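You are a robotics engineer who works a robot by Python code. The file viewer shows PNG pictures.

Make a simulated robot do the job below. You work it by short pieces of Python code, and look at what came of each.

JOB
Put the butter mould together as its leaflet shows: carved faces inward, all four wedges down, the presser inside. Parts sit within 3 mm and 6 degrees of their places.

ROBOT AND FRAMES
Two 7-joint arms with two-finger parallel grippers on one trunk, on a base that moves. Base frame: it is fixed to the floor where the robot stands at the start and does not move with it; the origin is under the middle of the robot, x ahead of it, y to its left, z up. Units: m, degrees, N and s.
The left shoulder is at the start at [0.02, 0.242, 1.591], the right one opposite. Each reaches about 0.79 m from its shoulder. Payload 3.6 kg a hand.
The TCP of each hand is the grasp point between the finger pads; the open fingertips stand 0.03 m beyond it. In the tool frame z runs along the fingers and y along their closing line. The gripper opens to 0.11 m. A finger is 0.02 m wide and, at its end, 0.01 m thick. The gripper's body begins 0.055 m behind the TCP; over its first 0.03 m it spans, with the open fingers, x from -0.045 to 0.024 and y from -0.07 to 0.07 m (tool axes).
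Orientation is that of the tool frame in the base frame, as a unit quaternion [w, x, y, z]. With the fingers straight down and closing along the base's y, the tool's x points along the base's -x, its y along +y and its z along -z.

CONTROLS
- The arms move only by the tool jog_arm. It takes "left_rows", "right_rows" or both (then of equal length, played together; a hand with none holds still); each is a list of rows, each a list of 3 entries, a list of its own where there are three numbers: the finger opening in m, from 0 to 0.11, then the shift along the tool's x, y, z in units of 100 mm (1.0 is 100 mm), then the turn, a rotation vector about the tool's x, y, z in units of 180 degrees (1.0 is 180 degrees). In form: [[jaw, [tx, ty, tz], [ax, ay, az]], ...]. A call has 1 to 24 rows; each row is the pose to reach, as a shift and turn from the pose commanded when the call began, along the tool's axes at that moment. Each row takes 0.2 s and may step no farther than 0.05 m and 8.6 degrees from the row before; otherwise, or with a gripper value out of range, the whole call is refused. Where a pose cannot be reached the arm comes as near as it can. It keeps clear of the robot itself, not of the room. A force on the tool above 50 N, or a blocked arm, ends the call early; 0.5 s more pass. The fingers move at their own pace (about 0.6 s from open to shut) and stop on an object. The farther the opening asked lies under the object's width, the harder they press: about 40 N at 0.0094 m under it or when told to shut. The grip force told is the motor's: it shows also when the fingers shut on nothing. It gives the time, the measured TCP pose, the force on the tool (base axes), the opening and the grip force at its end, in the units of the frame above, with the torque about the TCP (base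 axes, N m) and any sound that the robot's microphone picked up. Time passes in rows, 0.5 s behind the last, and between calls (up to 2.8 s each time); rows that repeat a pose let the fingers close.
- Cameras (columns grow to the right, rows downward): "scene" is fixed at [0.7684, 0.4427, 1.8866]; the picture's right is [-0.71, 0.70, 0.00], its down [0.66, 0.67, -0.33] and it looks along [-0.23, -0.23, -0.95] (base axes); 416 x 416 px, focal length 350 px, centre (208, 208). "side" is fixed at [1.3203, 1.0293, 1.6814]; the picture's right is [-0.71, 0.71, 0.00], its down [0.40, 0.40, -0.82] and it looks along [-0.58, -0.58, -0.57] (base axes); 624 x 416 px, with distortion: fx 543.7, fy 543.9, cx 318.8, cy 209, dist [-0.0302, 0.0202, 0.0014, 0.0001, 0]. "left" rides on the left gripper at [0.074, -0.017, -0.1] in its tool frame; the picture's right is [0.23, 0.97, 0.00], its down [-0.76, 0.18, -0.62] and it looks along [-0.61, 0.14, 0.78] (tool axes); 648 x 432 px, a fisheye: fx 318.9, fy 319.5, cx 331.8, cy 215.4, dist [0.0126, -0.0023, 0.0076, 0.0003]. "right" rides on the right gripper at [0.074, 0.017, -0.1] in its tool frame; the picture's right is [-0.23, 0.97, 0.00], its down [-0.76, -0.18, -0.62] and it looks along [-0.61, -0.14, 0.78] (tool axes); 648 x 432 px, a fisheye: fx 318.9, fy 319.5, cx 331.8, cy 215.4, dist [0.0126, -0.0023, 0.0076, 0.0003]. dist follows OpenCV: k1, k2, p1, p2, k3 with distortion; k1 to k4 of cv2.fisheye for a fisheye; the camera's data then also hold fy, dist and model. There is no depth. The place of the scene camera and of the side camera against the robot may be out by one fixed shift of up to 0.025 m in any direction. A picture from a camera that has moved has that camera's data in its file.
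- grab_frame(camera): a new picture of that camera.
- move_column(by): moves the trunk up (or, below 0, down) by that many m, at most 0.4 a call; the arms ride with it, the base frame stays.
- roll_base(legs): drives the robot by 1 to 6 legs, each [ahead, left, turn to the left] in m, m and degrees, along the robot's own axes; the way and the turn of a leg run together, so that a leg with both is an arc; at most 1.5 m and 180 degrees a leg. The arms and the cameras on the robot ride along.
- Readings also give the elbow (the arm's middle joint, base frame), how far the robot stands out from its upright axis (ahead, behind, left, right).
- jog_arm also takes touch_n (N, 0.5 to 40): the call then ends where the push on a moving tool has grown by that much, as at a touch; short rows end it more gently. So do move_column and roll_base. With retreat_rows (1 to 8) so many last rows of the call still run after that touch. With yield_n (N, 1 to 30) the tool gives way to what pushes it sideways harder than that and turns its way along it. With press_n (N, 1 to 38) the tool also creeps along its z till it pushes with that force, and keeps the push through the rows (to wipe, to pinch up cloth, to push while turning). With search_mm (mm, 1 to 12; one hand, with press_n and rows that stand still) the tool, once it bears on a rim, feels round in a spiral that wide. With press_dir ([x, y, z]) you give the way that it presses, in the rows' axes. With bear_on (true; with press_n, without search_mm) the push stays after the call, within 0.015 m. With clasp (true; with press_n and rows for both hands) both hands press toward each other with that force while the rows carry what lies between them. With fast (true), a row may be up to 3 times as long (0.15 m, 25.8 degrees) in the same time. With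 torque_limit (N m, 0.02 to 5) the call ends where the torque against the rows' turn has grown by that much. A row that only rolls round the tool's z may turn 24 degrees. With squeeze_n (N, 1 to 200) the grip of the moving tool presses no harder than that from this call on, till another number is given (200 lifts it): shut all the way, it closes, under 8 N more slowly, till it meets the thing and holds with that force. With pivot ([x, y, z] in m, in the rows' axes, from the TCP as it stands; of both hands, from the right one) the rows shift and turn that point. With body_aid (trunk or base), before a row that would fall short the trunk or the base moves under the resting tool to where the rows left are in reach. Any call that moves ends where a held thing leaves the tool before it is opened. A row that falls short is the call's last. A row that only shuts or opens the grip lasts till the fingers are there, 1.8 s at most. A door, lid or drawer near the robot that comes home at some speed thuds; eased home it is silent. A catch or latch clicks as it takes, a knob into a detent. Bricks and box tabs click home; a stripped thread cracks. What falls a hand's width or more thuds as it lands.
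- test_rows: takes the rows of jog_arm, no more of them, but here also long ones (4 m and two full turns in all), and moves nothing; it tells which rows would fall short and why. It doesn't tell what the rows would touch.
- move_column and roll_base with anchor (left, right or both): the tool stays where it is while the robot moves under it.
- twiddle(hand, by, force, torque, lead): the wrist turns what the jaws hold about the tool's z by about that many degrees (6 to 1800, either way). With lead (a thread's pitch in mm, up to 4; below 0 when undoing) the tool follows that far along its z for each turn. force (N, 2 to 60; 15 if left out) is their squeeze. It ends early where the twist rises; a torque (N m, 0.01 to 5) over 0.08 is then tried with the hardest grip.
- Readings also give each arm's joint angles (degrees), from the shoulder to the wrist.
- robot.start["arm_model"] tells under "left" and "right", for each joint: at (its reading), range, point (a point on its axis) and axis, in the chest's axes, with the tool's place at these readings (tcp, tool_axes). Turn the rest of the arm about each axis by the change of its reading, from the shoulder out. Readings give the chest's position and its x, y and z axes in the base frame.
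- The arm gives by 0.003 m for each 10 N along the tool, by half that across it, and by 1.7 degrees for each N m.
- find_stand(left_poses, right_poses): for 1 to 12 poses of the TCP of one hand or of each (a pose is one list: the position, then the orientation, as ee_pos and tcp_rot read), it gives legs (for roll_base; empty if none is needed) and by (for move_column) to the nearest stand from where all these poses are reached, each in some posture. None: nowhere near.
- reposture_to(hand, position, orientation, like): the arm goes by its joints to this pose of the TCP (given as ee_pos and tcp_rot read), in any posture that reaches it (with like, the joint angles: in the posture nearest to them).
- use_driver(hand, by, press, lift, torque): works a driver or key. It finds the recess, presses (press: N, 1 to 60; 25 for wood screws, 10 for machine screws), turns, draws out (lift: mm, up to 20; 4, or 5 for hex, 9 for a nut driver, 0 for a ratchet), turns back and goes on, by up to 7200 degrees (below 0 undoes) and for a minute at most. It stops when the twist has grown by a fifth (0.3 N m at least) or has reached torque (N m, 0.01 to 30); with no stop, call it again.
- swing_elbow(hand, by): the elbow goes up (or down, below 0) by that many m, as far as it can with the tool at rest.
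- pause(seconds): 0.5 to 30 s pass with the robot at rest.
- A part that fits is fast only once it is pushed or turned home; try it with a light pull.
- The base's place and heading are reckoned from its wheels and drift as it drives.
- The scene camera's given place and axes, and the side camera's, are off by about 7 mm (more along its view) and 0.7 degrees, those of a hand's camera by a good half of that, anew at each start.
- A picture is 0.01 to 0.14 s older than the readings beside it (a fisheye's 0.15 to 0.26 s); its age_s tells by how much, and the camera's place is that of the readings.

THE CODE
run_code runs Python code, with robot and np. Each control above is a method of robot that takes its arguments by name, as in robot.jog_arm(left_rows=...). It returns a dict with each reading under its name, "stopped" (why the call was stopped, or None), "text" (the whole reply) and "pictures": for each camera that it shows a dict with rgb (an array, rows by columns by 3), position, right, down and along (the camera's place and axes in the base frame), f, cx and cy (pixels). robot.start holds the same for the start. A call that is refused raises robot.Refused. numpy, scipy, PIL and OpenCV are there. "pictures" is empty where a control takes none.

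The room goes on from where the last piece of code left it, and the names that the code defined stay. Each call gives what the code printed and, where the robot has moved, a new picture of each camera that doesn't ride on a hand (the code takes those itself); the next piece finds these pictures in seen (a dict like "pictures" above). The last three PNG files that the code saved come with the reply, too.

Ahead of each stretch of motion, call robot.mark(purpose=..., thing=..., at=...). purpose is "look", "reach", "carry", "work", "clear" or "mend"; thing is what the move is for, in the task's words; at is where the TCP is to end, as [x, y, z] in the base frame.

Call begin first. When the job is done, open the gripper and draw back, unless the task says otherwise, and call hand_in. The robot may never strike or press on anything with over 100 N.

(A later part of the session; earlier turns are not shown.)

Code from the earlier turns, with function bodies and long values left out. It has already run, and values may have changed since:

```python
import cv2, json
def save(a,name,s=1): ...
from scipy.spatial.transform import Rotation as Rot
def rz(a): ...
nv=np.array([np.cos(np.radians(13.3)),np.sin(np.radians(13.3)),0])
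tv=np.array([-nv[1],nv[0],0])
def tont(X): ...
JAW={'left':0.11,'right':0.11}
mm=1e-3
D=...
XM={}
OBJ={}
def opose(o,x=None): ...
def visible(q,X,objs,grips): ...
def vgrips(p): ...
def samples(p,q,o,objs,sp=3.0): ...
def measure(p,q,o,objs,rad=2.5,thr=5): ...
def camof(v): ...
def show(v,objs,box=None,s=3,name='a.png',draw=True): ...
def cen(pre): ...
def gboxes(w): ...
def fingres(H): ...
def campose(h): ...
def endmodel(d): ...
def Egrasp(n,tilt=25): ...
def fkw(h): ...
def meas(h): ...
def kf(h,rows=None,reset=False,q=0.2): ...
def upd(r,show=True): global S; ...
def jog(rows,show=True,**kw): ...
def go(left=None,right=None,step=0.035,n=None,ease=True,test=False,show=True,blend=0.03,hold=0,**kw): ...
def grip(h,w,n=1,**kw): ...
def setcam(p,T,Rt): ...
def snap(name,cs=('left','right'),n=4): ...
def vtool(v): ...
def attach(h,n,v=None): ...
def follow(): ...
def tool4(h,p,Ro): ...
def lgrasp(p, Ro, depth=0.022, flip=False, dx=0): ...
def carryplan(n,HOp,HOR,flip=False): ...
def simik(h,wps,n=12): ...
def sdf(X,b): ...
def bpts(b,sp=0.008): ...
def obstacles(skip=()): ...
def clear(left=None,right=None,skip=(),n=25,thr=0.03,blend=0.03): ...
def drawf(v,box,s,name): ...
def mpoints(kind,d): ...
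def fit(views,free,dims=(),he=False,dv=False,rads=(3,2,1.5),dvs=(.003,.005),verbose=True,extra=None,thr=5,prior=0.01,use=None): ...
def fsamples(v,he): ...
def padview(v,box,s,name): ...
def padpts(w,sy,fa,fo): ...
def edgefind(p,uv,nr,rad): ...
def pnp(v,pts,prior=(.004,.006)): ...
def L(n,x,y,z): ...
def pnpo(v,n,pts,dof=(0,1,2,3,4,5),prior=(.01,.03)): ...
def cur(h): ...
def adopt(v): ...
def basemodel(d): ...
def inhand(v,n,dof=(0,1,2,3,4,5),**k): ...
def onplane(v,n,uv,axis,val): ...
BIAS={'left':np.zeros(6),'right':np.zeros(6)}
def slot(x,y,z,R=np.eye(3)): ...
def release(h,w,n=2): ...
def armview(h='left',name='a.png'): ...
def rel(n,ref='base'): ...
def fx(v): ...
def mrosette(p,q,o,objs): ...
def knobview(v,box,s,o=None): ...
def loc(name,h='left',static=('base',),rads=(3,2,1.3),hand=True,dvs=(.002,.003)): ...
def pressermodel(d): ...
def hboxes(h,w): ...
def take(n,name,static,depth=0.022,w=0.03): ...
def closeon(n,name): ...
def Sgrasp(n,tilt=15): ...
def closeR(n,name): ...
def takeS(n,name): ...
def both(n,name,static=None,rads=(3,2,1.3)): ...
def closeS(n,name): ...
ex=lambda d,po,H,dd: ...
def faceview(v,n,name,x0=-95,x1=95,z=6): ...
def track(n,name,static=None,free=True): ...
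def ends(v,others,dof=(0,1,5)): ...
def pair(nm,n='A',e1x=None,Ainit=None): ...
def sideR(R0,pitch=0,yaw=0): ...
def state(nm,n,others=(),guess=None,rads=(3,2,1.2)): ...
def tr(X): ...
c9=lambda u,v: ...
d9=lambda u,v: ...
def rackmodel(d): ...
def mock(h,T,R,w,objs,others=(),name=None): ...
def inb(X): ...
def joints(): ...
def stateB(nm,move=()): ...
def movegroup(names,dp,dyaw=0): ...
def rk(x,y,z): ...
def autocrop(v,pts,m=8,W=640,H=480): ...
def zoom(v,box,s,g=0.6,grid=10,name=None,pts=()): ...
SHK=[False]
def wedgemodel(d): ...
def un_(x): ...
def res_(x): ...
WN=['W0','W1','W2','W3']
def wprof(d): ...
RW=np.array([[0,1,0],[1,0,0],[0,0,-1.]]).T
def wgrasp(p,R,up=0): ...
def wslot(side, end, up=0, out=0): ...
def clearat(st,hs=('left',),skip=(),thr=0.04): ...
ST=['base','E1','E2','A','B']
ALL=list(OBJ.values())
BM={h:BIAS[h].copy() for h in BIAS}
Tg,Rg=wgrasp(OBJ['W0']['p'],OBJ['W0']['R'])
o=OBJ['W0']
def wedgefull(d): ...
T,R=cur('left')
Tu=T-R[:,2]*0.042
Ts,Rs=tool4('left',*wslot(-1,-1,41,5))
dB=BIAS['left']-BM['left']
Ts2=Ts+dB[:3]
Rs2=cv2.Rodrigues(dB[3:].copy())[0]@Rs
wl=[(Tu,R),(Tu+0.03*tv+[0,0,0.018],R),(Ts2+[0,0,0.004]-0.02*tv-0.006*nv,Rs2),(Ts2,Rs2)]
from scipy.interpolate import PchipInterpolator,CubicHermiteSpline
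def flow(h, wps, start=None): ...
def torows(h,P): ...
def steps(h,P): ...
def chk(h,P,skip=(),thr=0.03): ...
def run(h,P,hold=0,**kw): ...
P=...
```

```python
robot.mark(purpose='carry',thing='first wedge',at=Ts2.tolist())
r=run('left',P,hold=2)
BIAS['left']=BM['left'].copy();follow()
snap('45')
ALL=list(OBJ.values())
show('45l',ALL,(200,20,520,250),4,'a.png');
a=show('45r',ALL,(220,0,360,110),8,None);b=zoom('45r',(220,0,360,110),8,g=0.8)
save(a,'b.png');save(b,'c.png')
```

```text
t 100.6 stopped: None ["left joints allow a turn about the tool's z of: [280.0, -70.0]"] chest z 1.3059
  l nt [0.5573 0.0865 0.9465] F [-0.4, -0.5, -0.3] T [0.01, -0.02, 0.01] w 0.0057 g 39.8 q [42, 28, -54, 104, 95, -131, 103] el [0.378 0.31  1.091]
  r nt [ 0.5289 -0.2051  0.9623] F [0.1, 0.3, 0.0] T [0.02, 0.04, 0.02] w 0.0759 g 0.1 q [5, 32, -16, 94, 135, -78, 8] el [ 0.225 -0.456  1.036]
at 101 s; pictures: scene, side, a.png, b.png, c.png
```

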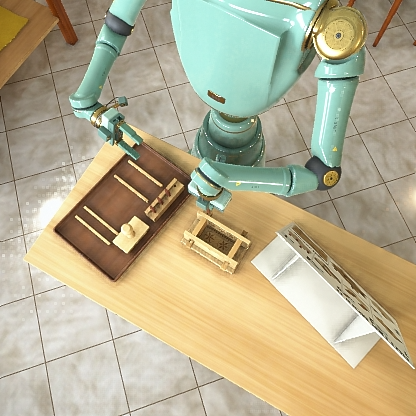

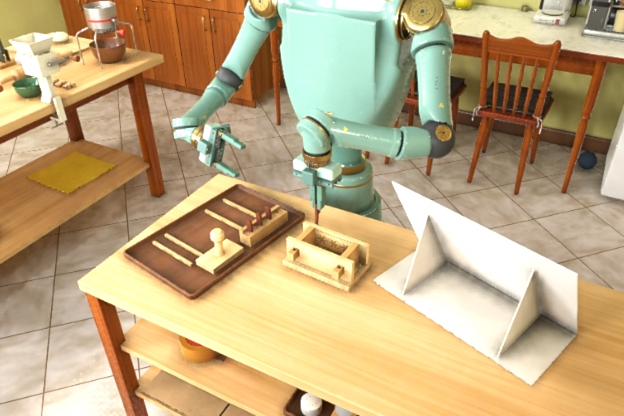

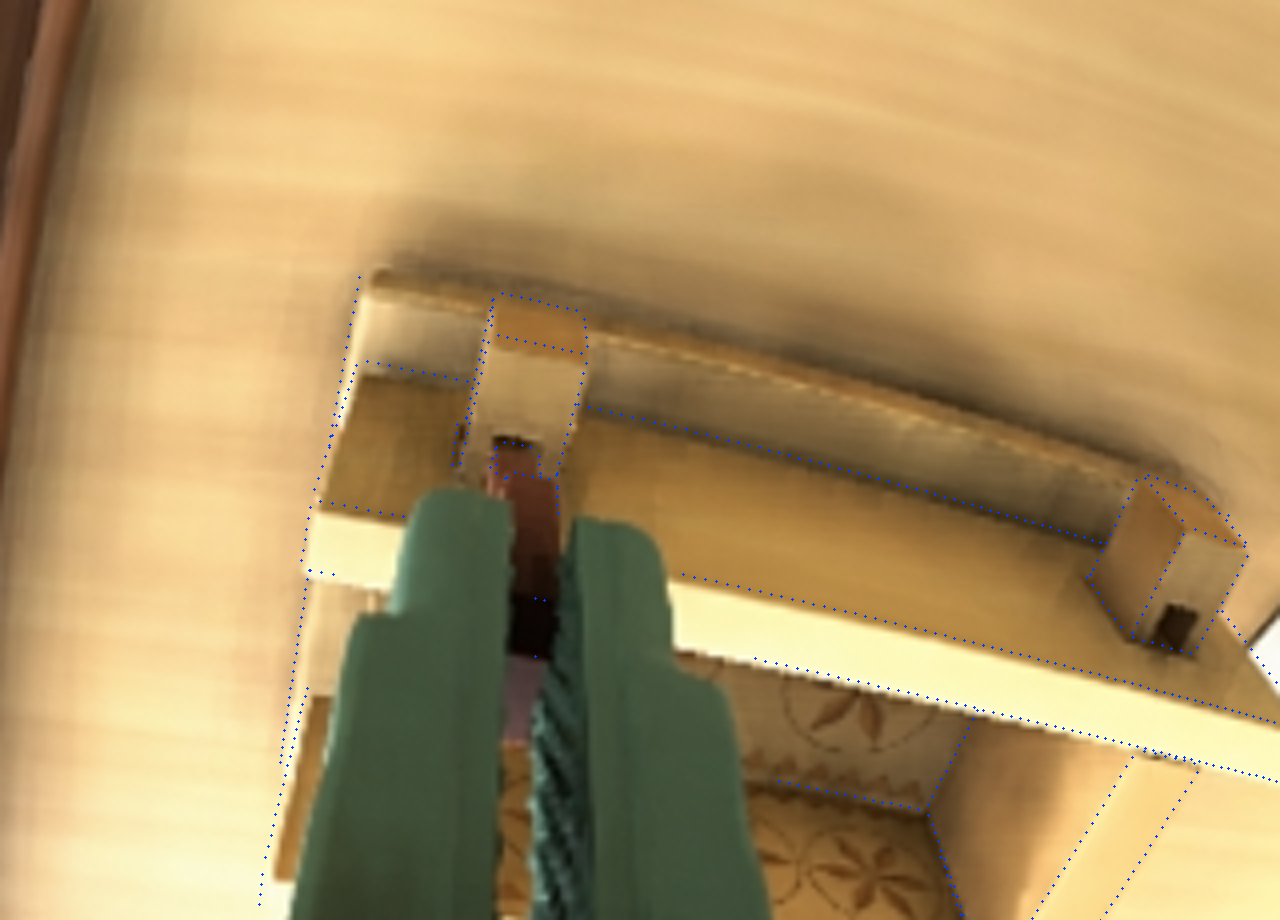

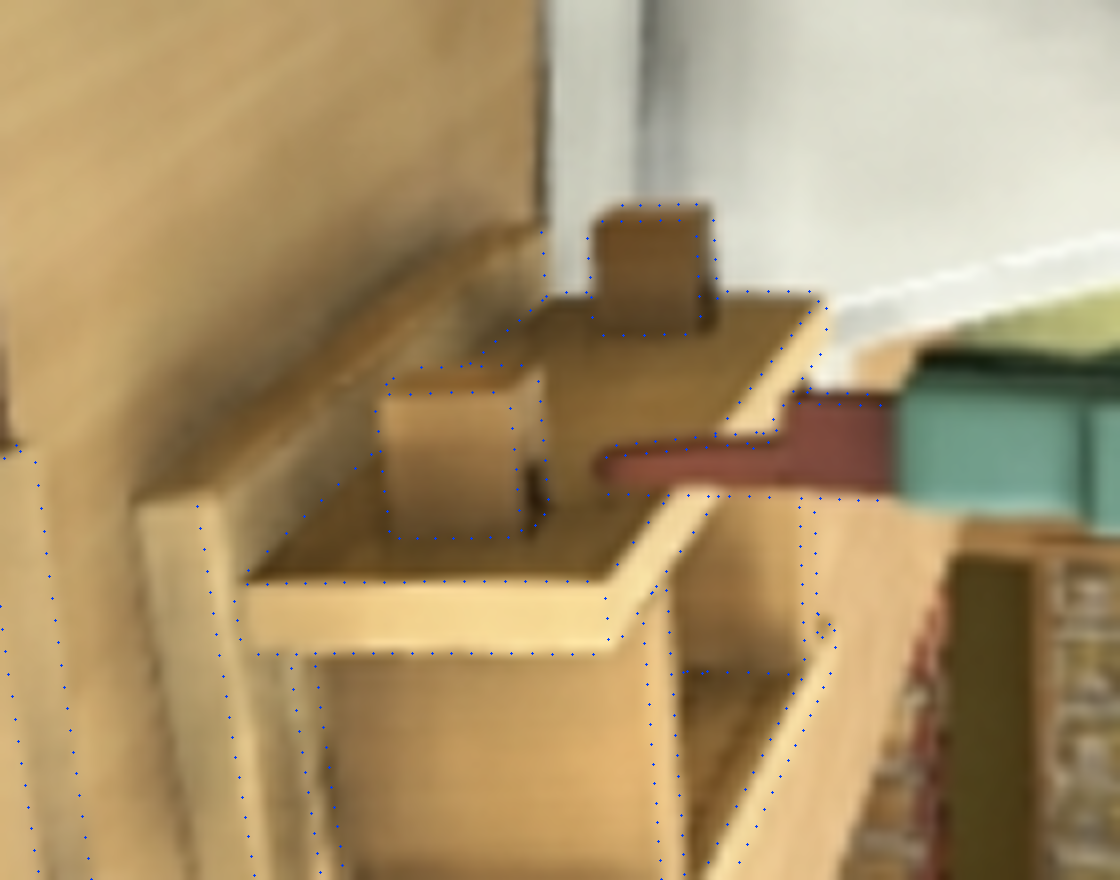

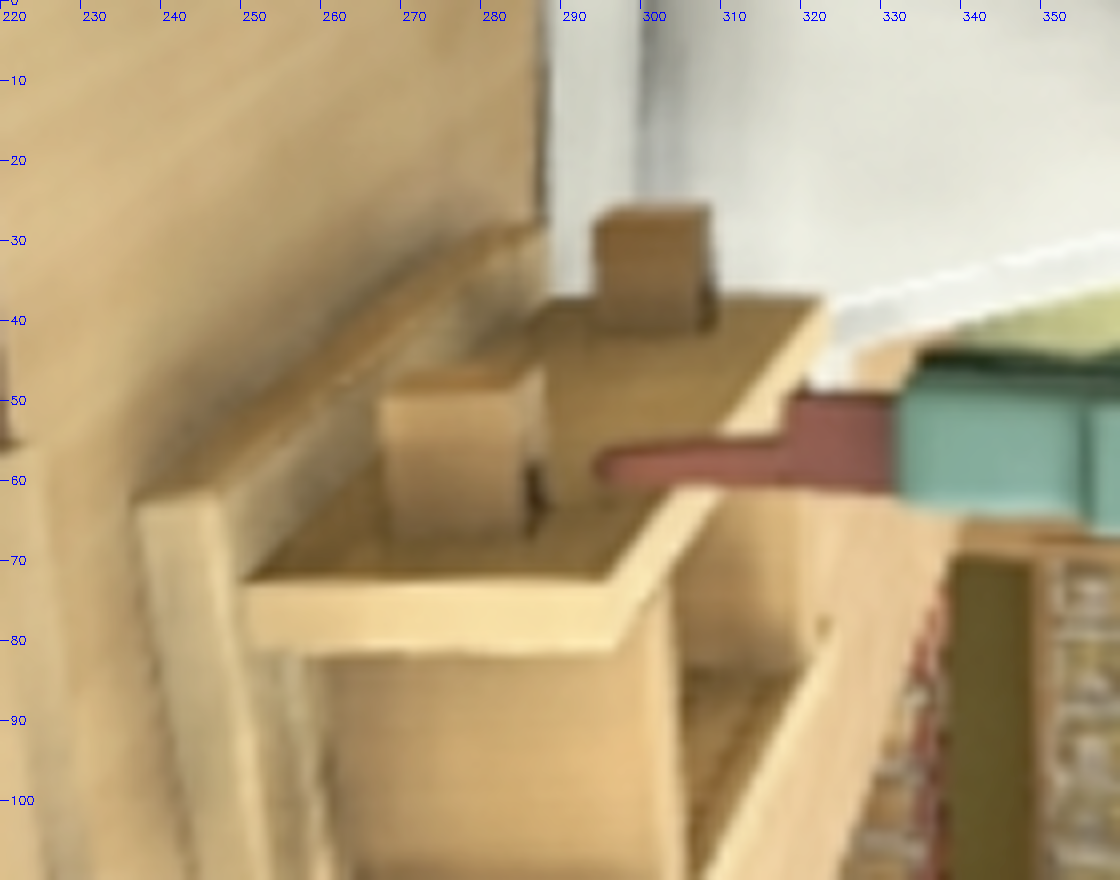

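```python
vs={'45l':ST+['W0'],'45r':ST+['W0']}
fit(vs,{},dv=True,rads=(5,3,2,1.5),dvs=(.003,.004),use=ST)
adopt('45l');adopt('45r');follow()
# slot outlines as small objects
D.update(q0=44.5,q1=54.3,qw=4.1)
def slotmodel(d):
    a,b,w=0,d['q1']-d['q0'],d['qw']
    return [],np.array([[(-w,a+1,0.05),(-w,b,0.05)],[(w,a+1,0.05),(w,b,0.05)],[(-w,b,0.05),(w,b,0.05)]])*mm
XM['slot']=slotmodel
def slotobj(sd,en): p,R=wslot(sd,en);return dict(k='slot',p=p,R=R)
SL=[slotobj(a,b) for a in(-1,1) for b in(-1,1)]
ALL=list(OBJ.values())
a=show('45l',ALL+SL,(300,90,360,170),12,None);b=zoom('45l',(300,90,360,170),12,g=0.7,grid=5)
save(np.hstack([a,b]),'a.png')
a=show('45l',ALL+SL,(465,130,525,195),10,None);b=zoom('45l',(465,130,525,195),10,g=0.7,grid=5)
save(np.hstack([a,b]),'b.png')
a=show('45r',ALL+SL,(262,35,342,80),14,None);b=zoom('45r',(262,35,342,80),14,g=0.8,grid=5)
save(np.vstack([a,b]),'c.png');rel('W0')
```

```text
n 805 ros 1 rms 0.358
  45l [-1.35 -1.14  0.65 -2.06  5.43 -5.05] sd [0.22 0.25 0.31 2.09 1.6  1.1 ]
  45r [ 0.3  -1.57  0.3  -0.75  0.21  1.33] sd [0.78 1.01 0.9  2.33 2.57 2.09]
bias left [-0.5  0.6  1.7 -4.2 -0.6 -4.7]
bias right [-1.4 -3.6  1.9 -4.   2.2  1.4]
W0 in base [-50.65 -64.81  86.11] [4.700e-01 4.000e-02 8.959e+01]
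at 101 s; pictures: a.png, b.png, c.png
```

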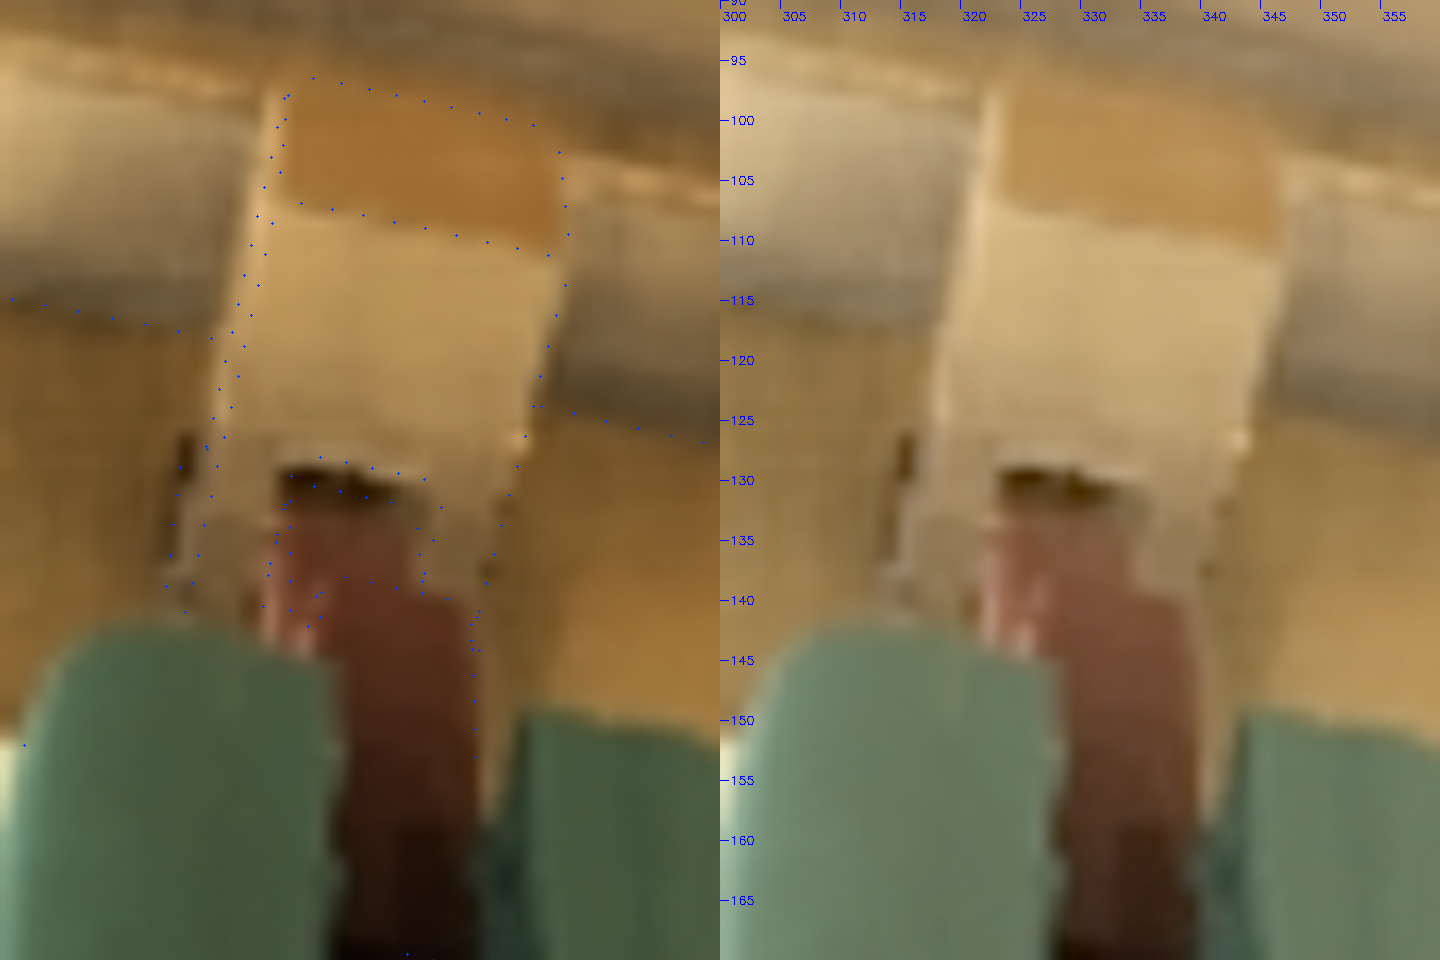

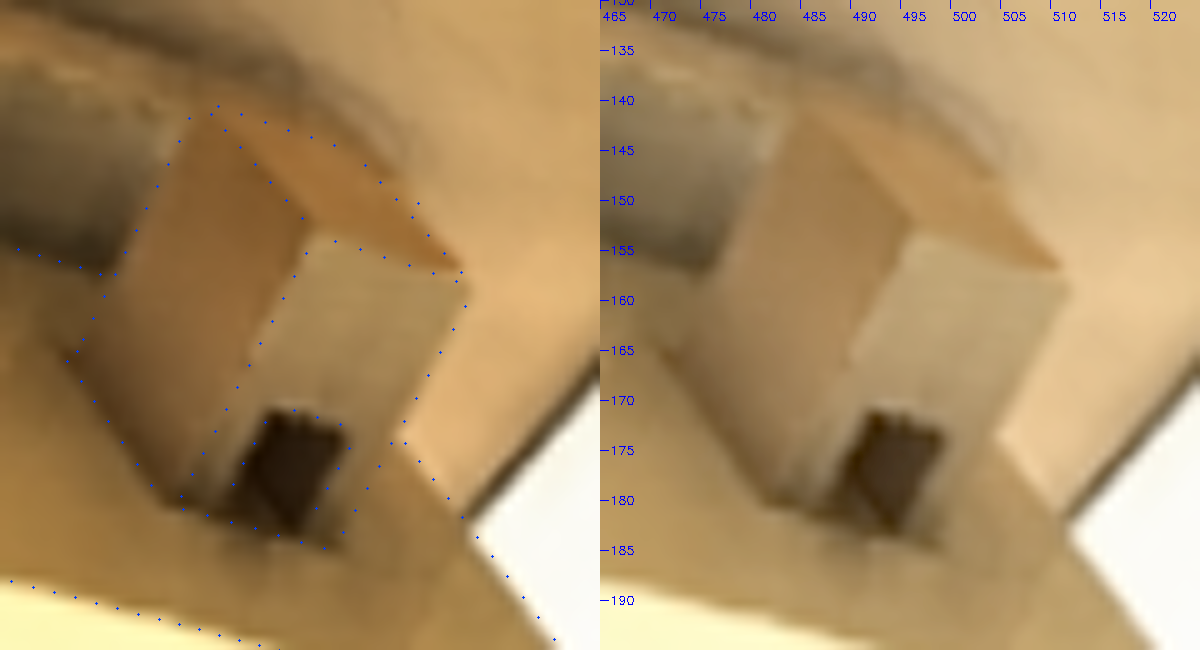

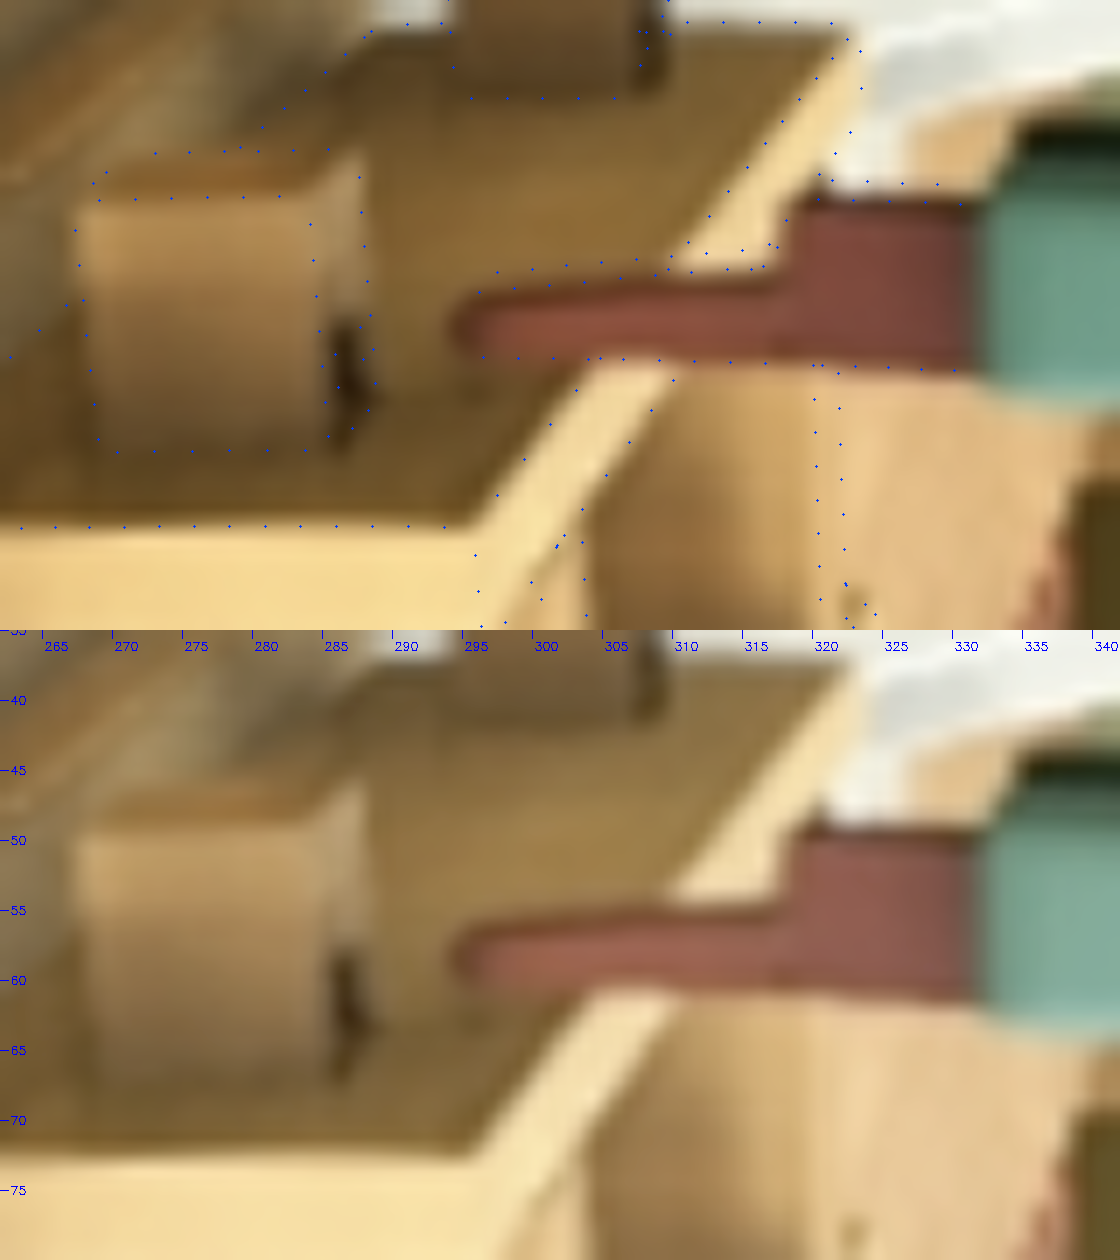

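```python
D.update(ws=8.4,ws2=5.0,wl=31.5)
fit({'45l':ST+['W0'],'45r':ST+['W0']},{'W0':range(6)},dims=['ws','ws2'],rads=(1.5,1.5),use=['W0'],prior=0.001,thr=3)
rel('W0');attach('left','W0')
def wto(sd,en,up,out): return tool4('left',*wslot(sd,en,up,out))
Ta,Ra=wto(-1,-1,35,2.0)
robot.mark(purpose='carry',thing='first wedge',at=wto(-1,-1,0,0.6)[0].tolist())
r=go(left=[(Ta,Ra)],n=2,hold=2)
follow();snap('46')
vs={'46l':ST+['W0'],'46r':ST+['W0']}
fit(vs,{},dv=True,rads=(3,2,1.5),dvs=(.002,.002),use=ST)
adopt('46l');adopt('46r');follow();rel('W0')
a=show('46l',ALL+SL,(300,90,360,170),12,None);b=zoom('46l',(300,90,360,170),12,g=0.7,grid=5)
save(np.hstack([a,b]),'a.png')
a=show('46r',ALL+SL,(262,35,342,80),14,None);b=zoom('46r',(262,35,342,80),14,g=0.8,grid=5)
save(np.vstack([a,b]),'c.png')
```

```text
n 62 ros 0 rms 0.363
  W0 nt [0.5673 0.0886 0.8992] rpy [4.700e-01 5.000e-02 1.028e+02] sd [0.27 0.22 0.55 1.   1.   1.  ]
{'ws': 8.14, 'ws2': 4.78}
W0 in base [-50.31 -64.82  86.17] [4.700e-01 5.000e-02 8.959e+01]
in hand [-11.3   -0.18  48.45] [-1.7989e+02 -1.1000e-01  9.0030e+01]
t 101.5 stopped: None ["left joints allow a turn about the tool's z of: [270.0, -70.0]"] chest z 1.3059
  l nt [0.5614 0.0916 0.9392] F [-0.6, 0.9, -0.1] T [0.0, 0.0, 0.0] w 0.0057 g 39.9 q [41, 27, -53, 102, 92, -129, 100] el [0.375 0.309 1.088]
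  r nt [ 0.5289 -0.2052  0.9623] F [-0.2, -0.3, 0.5] T [-0.01, 0.04, -0.02] w 0.0759 g 0.1 q [5, 32, -16, 94, 135, -78, 8] el [ 0.225 -0.456  1.036]
n 824 ros 1 rms 0.354
  46l [-0.19  1.14 -0.77 -1.16 -0.2   0.35] sd [0.17 0.17 0.24 1.49 1.23 0.89]
  46r [ 0.1  -0.24  0.1  -0.21 -0.06  0.47] sd [0.56 0.93 0.64 1.59 1.71 1.5 ]
bias left [-0.7  1.8  0.9 -5.3 -0.8 -4.3]
bias right [-1.3 -3.8  2.  -4.3  2.1  1.9]
W0 in base [-45.83 -61.67  77.61] [5.000e-02 1.300e-01 8.995e+01]
at 102 s; pictures: scene, side, a.png, c.png
```

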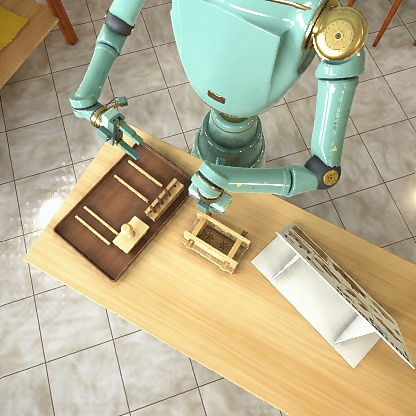

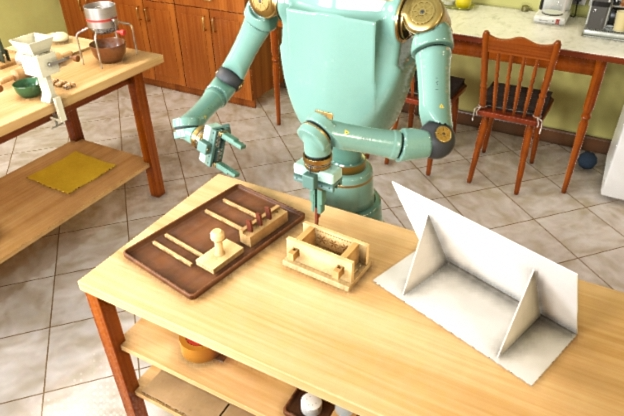

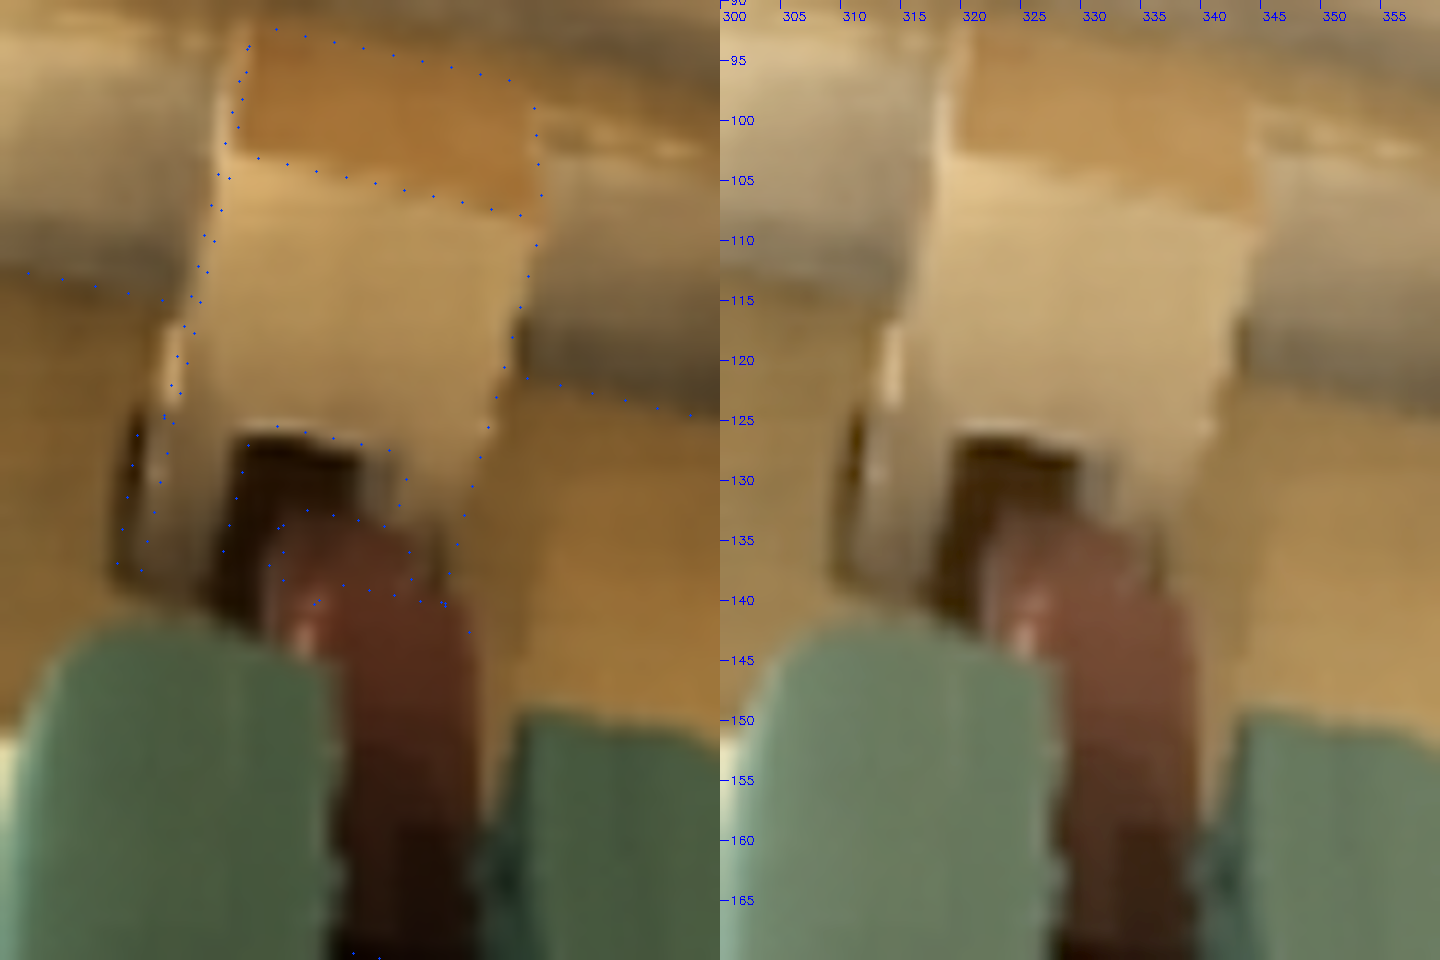

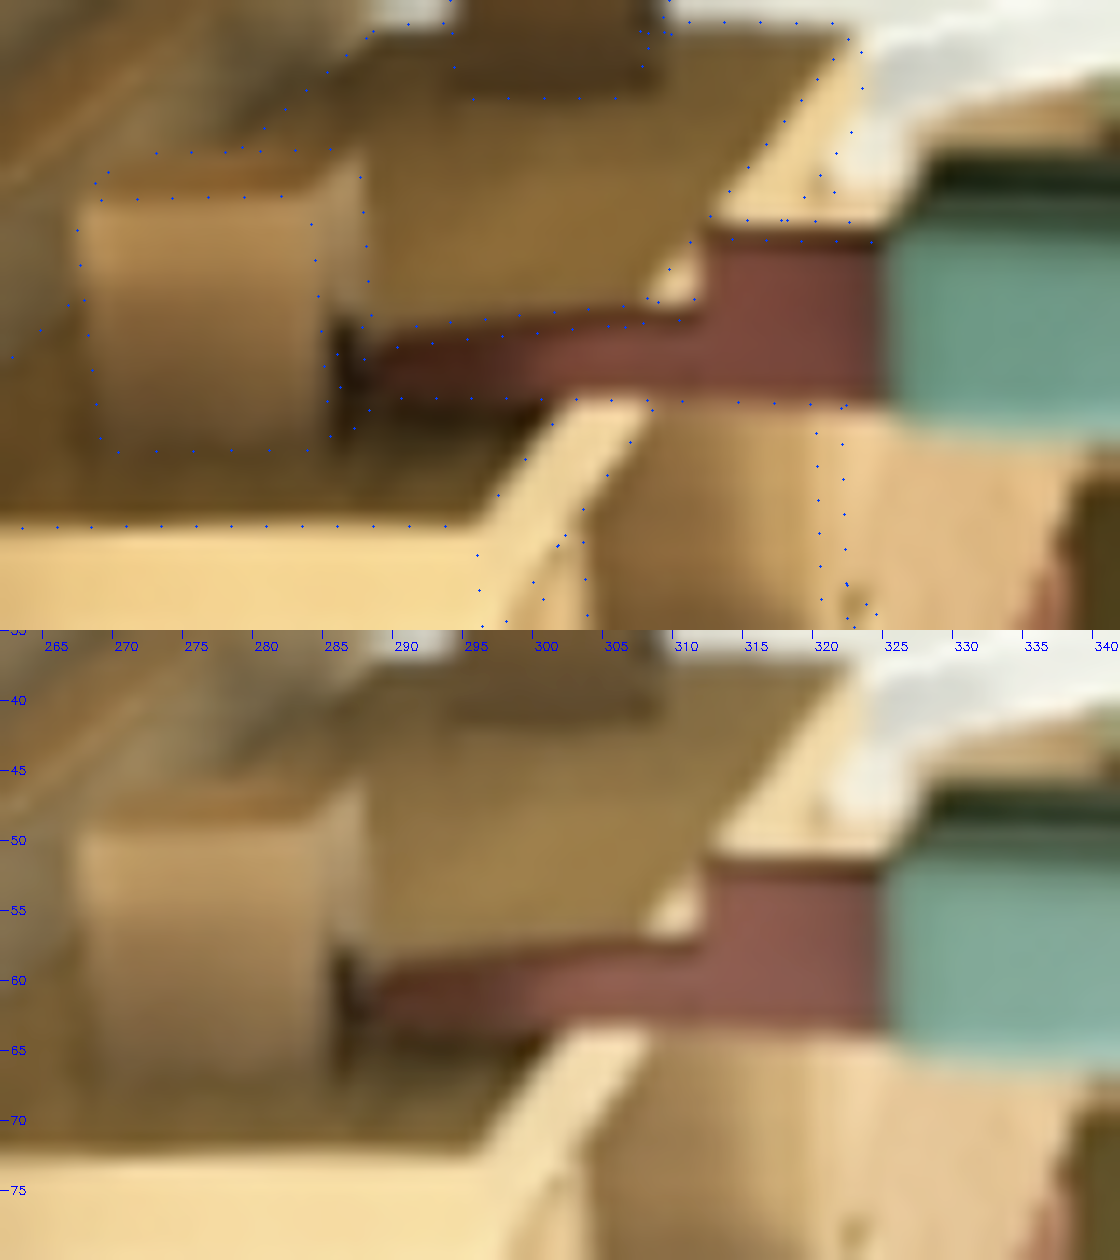

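```python
def wto(sd,en,up,out,dy=0):
    p,R=wslot(sd,en,up,out);return tool4('left',p+OBJ['base']['R'][:,1]*dy*mm,R)
P=[wto(-1,-1,u,o,-0.5)+(0.0,) for u,o in[(33.5,2.0),(31,2.0),(27,1.8),(22,1.6),(17,1.4),(12,1.1),(7,0.9),(3,0.7),(0,0.6),(-2,0.6)]]
r=run('left',P,touch_n=4)
follow();rel('W0')
```

```text
t 104.1 stopped: stopped in row 10 (left hand): the force on the tool changed by as much as was asked; the commanded pose now lies on the row's line, as far along as the tool got ["left joints allow a turn about the tool's z of: [260.0, -80.0]", "stopped in row 10 (left hand): the force on the tool changed by as much as was asked; the commanded pose now lies on the row's line, as far along as the tool got"] chest z 1.3058
  l nt [0.5616 0.0892 0.9044] F [0.0, -0.6, 2.5] T [-0.02, 0.04, -0.01] w 0.0057 g 40.1 q [37, 25, -52, 98, 84, -123, 93] el [0.362 0.302 1.071]
  r nt [ 0.5286 -0.2051  0.9624] F [-0.2, -0.6, 0.9] T [0.01, -0.01, -0.01] w 0.0759 g 0.1 q [5, 32, -16, 94, 135, -78, 8] el [ 0.225 -0.456  1.036]
W0 in base [-44.61 -63.32  44.11] [ 0.11  0.2  89.86]
at 104 s; pictures: scene, side
```

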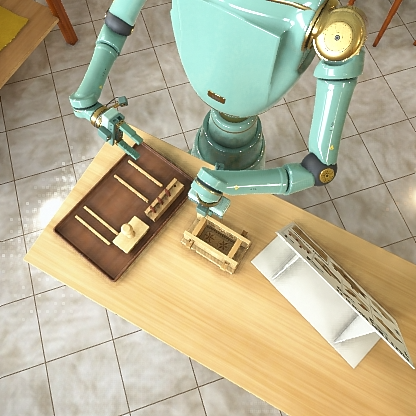

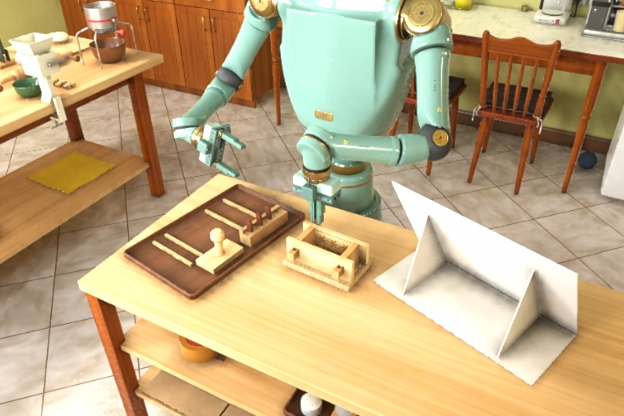

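```python
snap('47')
vs={'47l':ST+['W0'],'47r':ST+['W0']}
fit(vs,{},dv=True,rads=(3,2,1.5),dvs=(.002,.002),use=ST)
adopt('47l');adopt('47r');follow();rel('W0')
a=show('47l',ALL+SL,(290,85,370,175),9,None);b=zoom('47l',(290,85,370,175),9,g=0.7,grid=5)
save(np.hstack([a,b]),'a.png')
a=show('47r',ALL+SL,(245,35,325,80),14,None);b=zoom('47r',(245,35,325,80),14,g=0.8,grid=5)
save(np.vstack([a,b]),'c.png')
```

```text
n 756 ros 1 rms 0.363
  47l [ 0.08 -0.46  1.13 -1.05 -0.27  0.32] sd [0.15 0.13 0.21 1.46 1.18 0.95]
  47r [ 0.37  0.82 -0.18 -0.42 -0.    0.32] sd [0.57 0.94 0.64 1.6  1.73 1.5 ]
bias left [-0.6  1.3  2.  -6.4 -1.  -4. ]
bias right [-0.9 -3.   1.8 -4.7  2.1  2.2]
W0 in base [-44.63 -63.84  45.24] [ 0.11  0.26 89.88]
at 104 s; pictures: a.png, c.png
```

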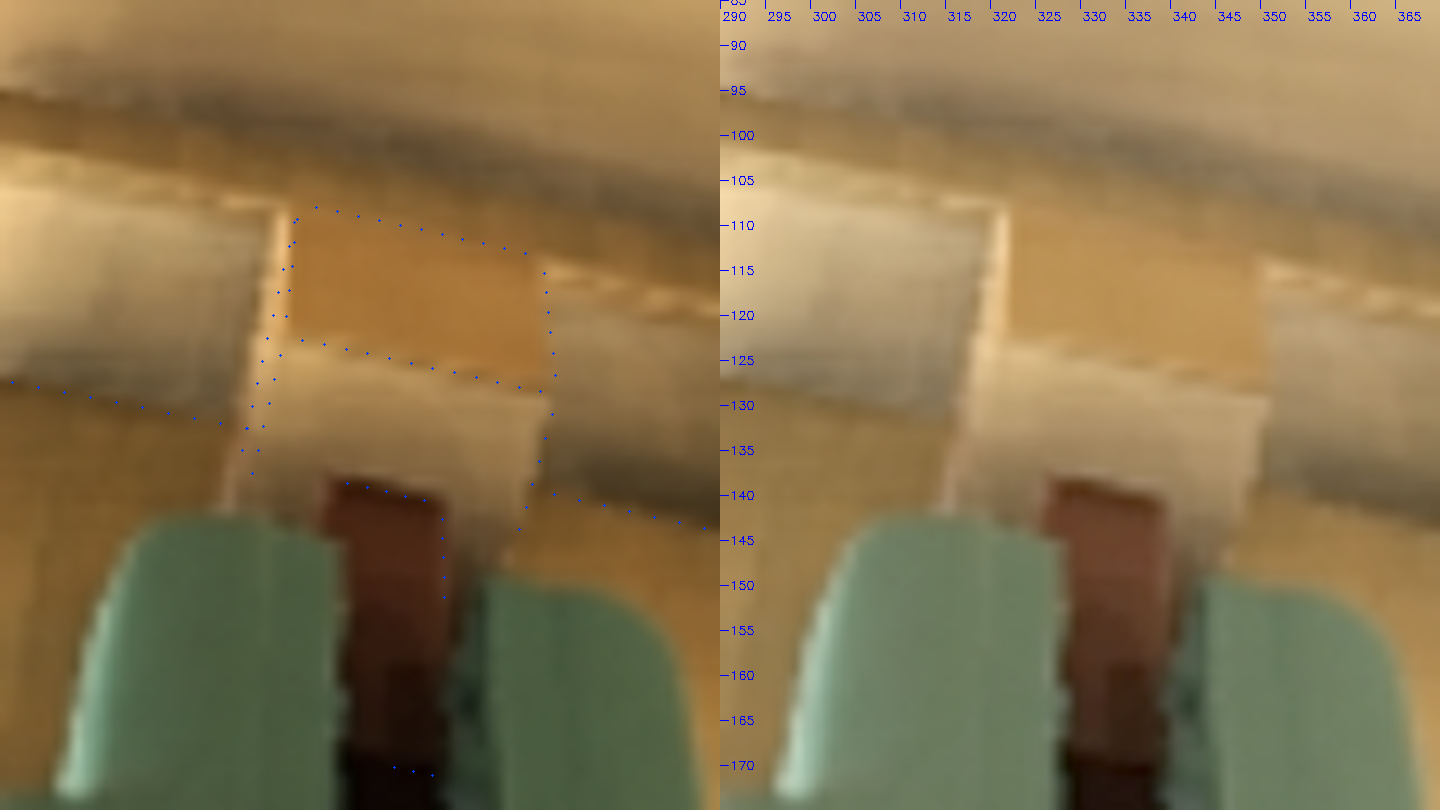

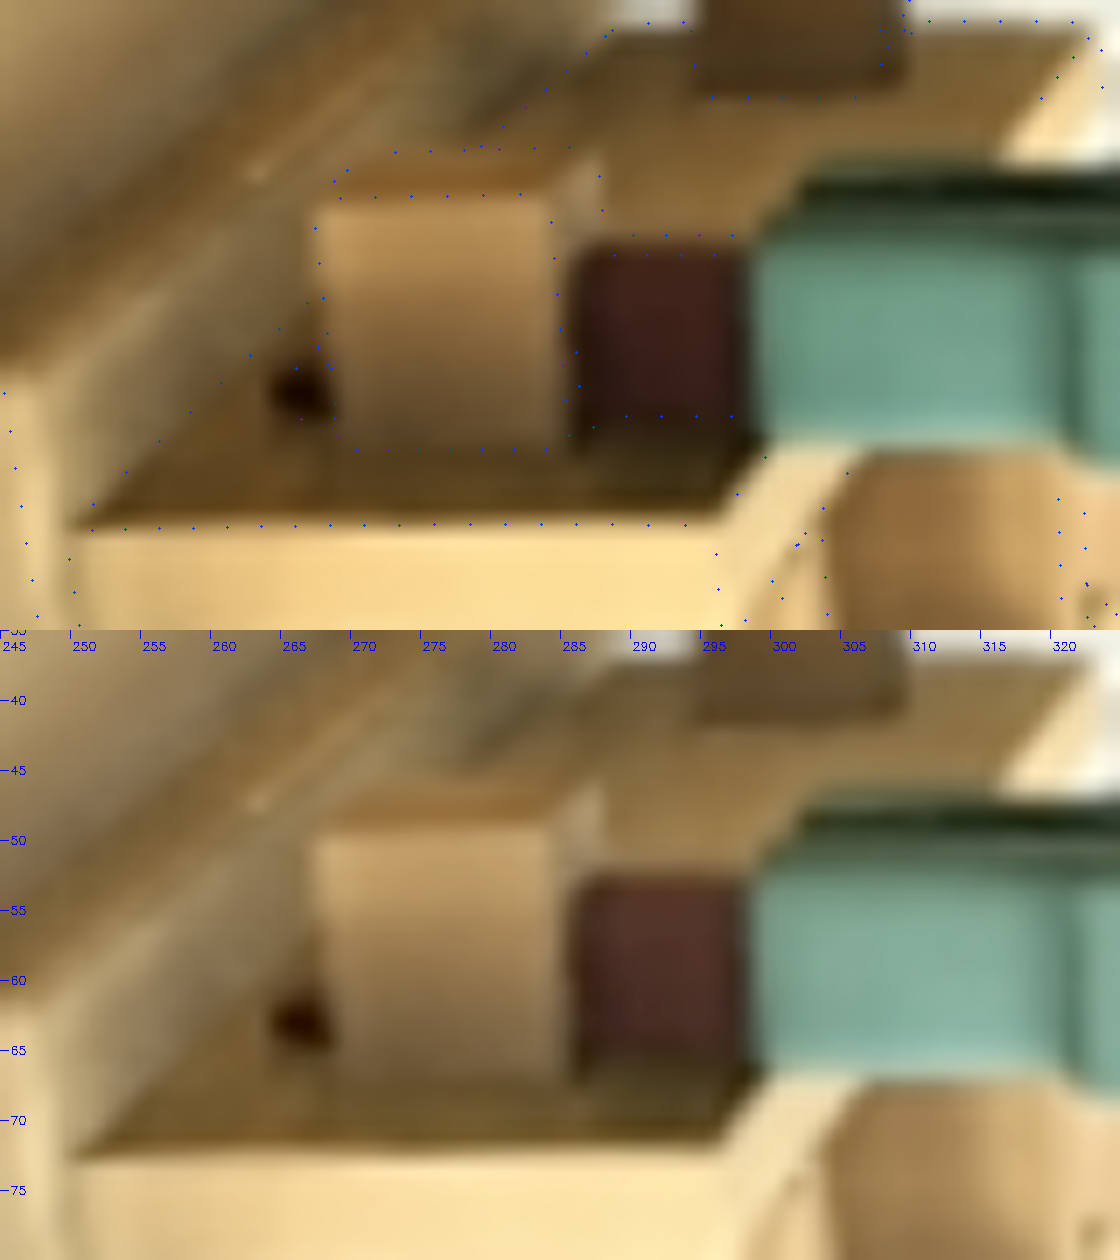

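```python
robot.mark(purpose='work',thing='first wedge',at=(cur('left')[0]-[0,0,0.002]).tolist())
r=jog({'left_rows':[[0.0,[0,0,z/100],[0,0,0]] for z in(2,4,5.5,7)]},touch_n=11)
snap('48')
fit({'48l':ST+['W0'],'48r':ST+['W0']},{},dv=True,rads=(3,2,1.5),dvs=(.002,.002),use=ST)
adopt('48l');adopt('48r');follow();rel('W0')
a=show('48l',ALL+SL,(290,85,370,175),9,None);b=zoom('48l',(290,85,370,175),9,g=0.7,grid=5)
save(np.hstack([a,b]),'a.png')
a=show('48r',ALL+SL,(245,35,325,80),14,None);b=zoom('48r',(245,35,325,80),14,g=0.8,grid=5)
save(np.vstack([a,b]),'c.png')
```

```text
t 105.6 stopped: stopped in row 4 (left hand): the force on the tool changed by as much as was asked; the commanded pose now lies on the row's line, as far along as the tool got ["left joints allow a turn about the tool's z of: [260.0, -80.0]", "stopped in row 4 (left hand): the force on the tool changed by as much as was asked; the commanded pose now lies on the row's line, as far along as the tool got"] chest z 1.306
  l nt [0.5613 0.0892 0.9041] F [-0.8, 0.1, 2.9] T [0.0, 0.02, -0.02] w 0.0057 g 40.2 q [37, 25, -52, 98, 84, -123, 94] el [0.362 0.302 1.071]
  r nt [ 0.5286 -0.2052  0.9625] F [0.6, -0.4, -1.0] T [0.02, -0.02, -0.02] w 0.0759 g 0.1 q [5, 32, -16, 94, 135, -78, 8] el [ 0.225 -0.456  1.036]
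n 747 ros 1 rms 0.412
  48l [ 0.85  0.64 -0.23 -1.12  2.8   2.92] sd [0.15 0.14 0.19 1.4  1.23 0.95]
  48r [ 0.9   2.   -0.46 -0.17  0.4   0.55] sd [0.57 1.06 0.67 1.62 1.76 1.48]
bias left [ 0.2  2.   1.8 -7.5  1.8 -1.1]
bias right [-0.  -1.   1.4 -4.8  2.5  2.8]
W0 in base [-44.1  -63.43  44.68] [ 0.25  0.28 90.05]
at 106 s; pictures: scene, side, a.png, c.png
```

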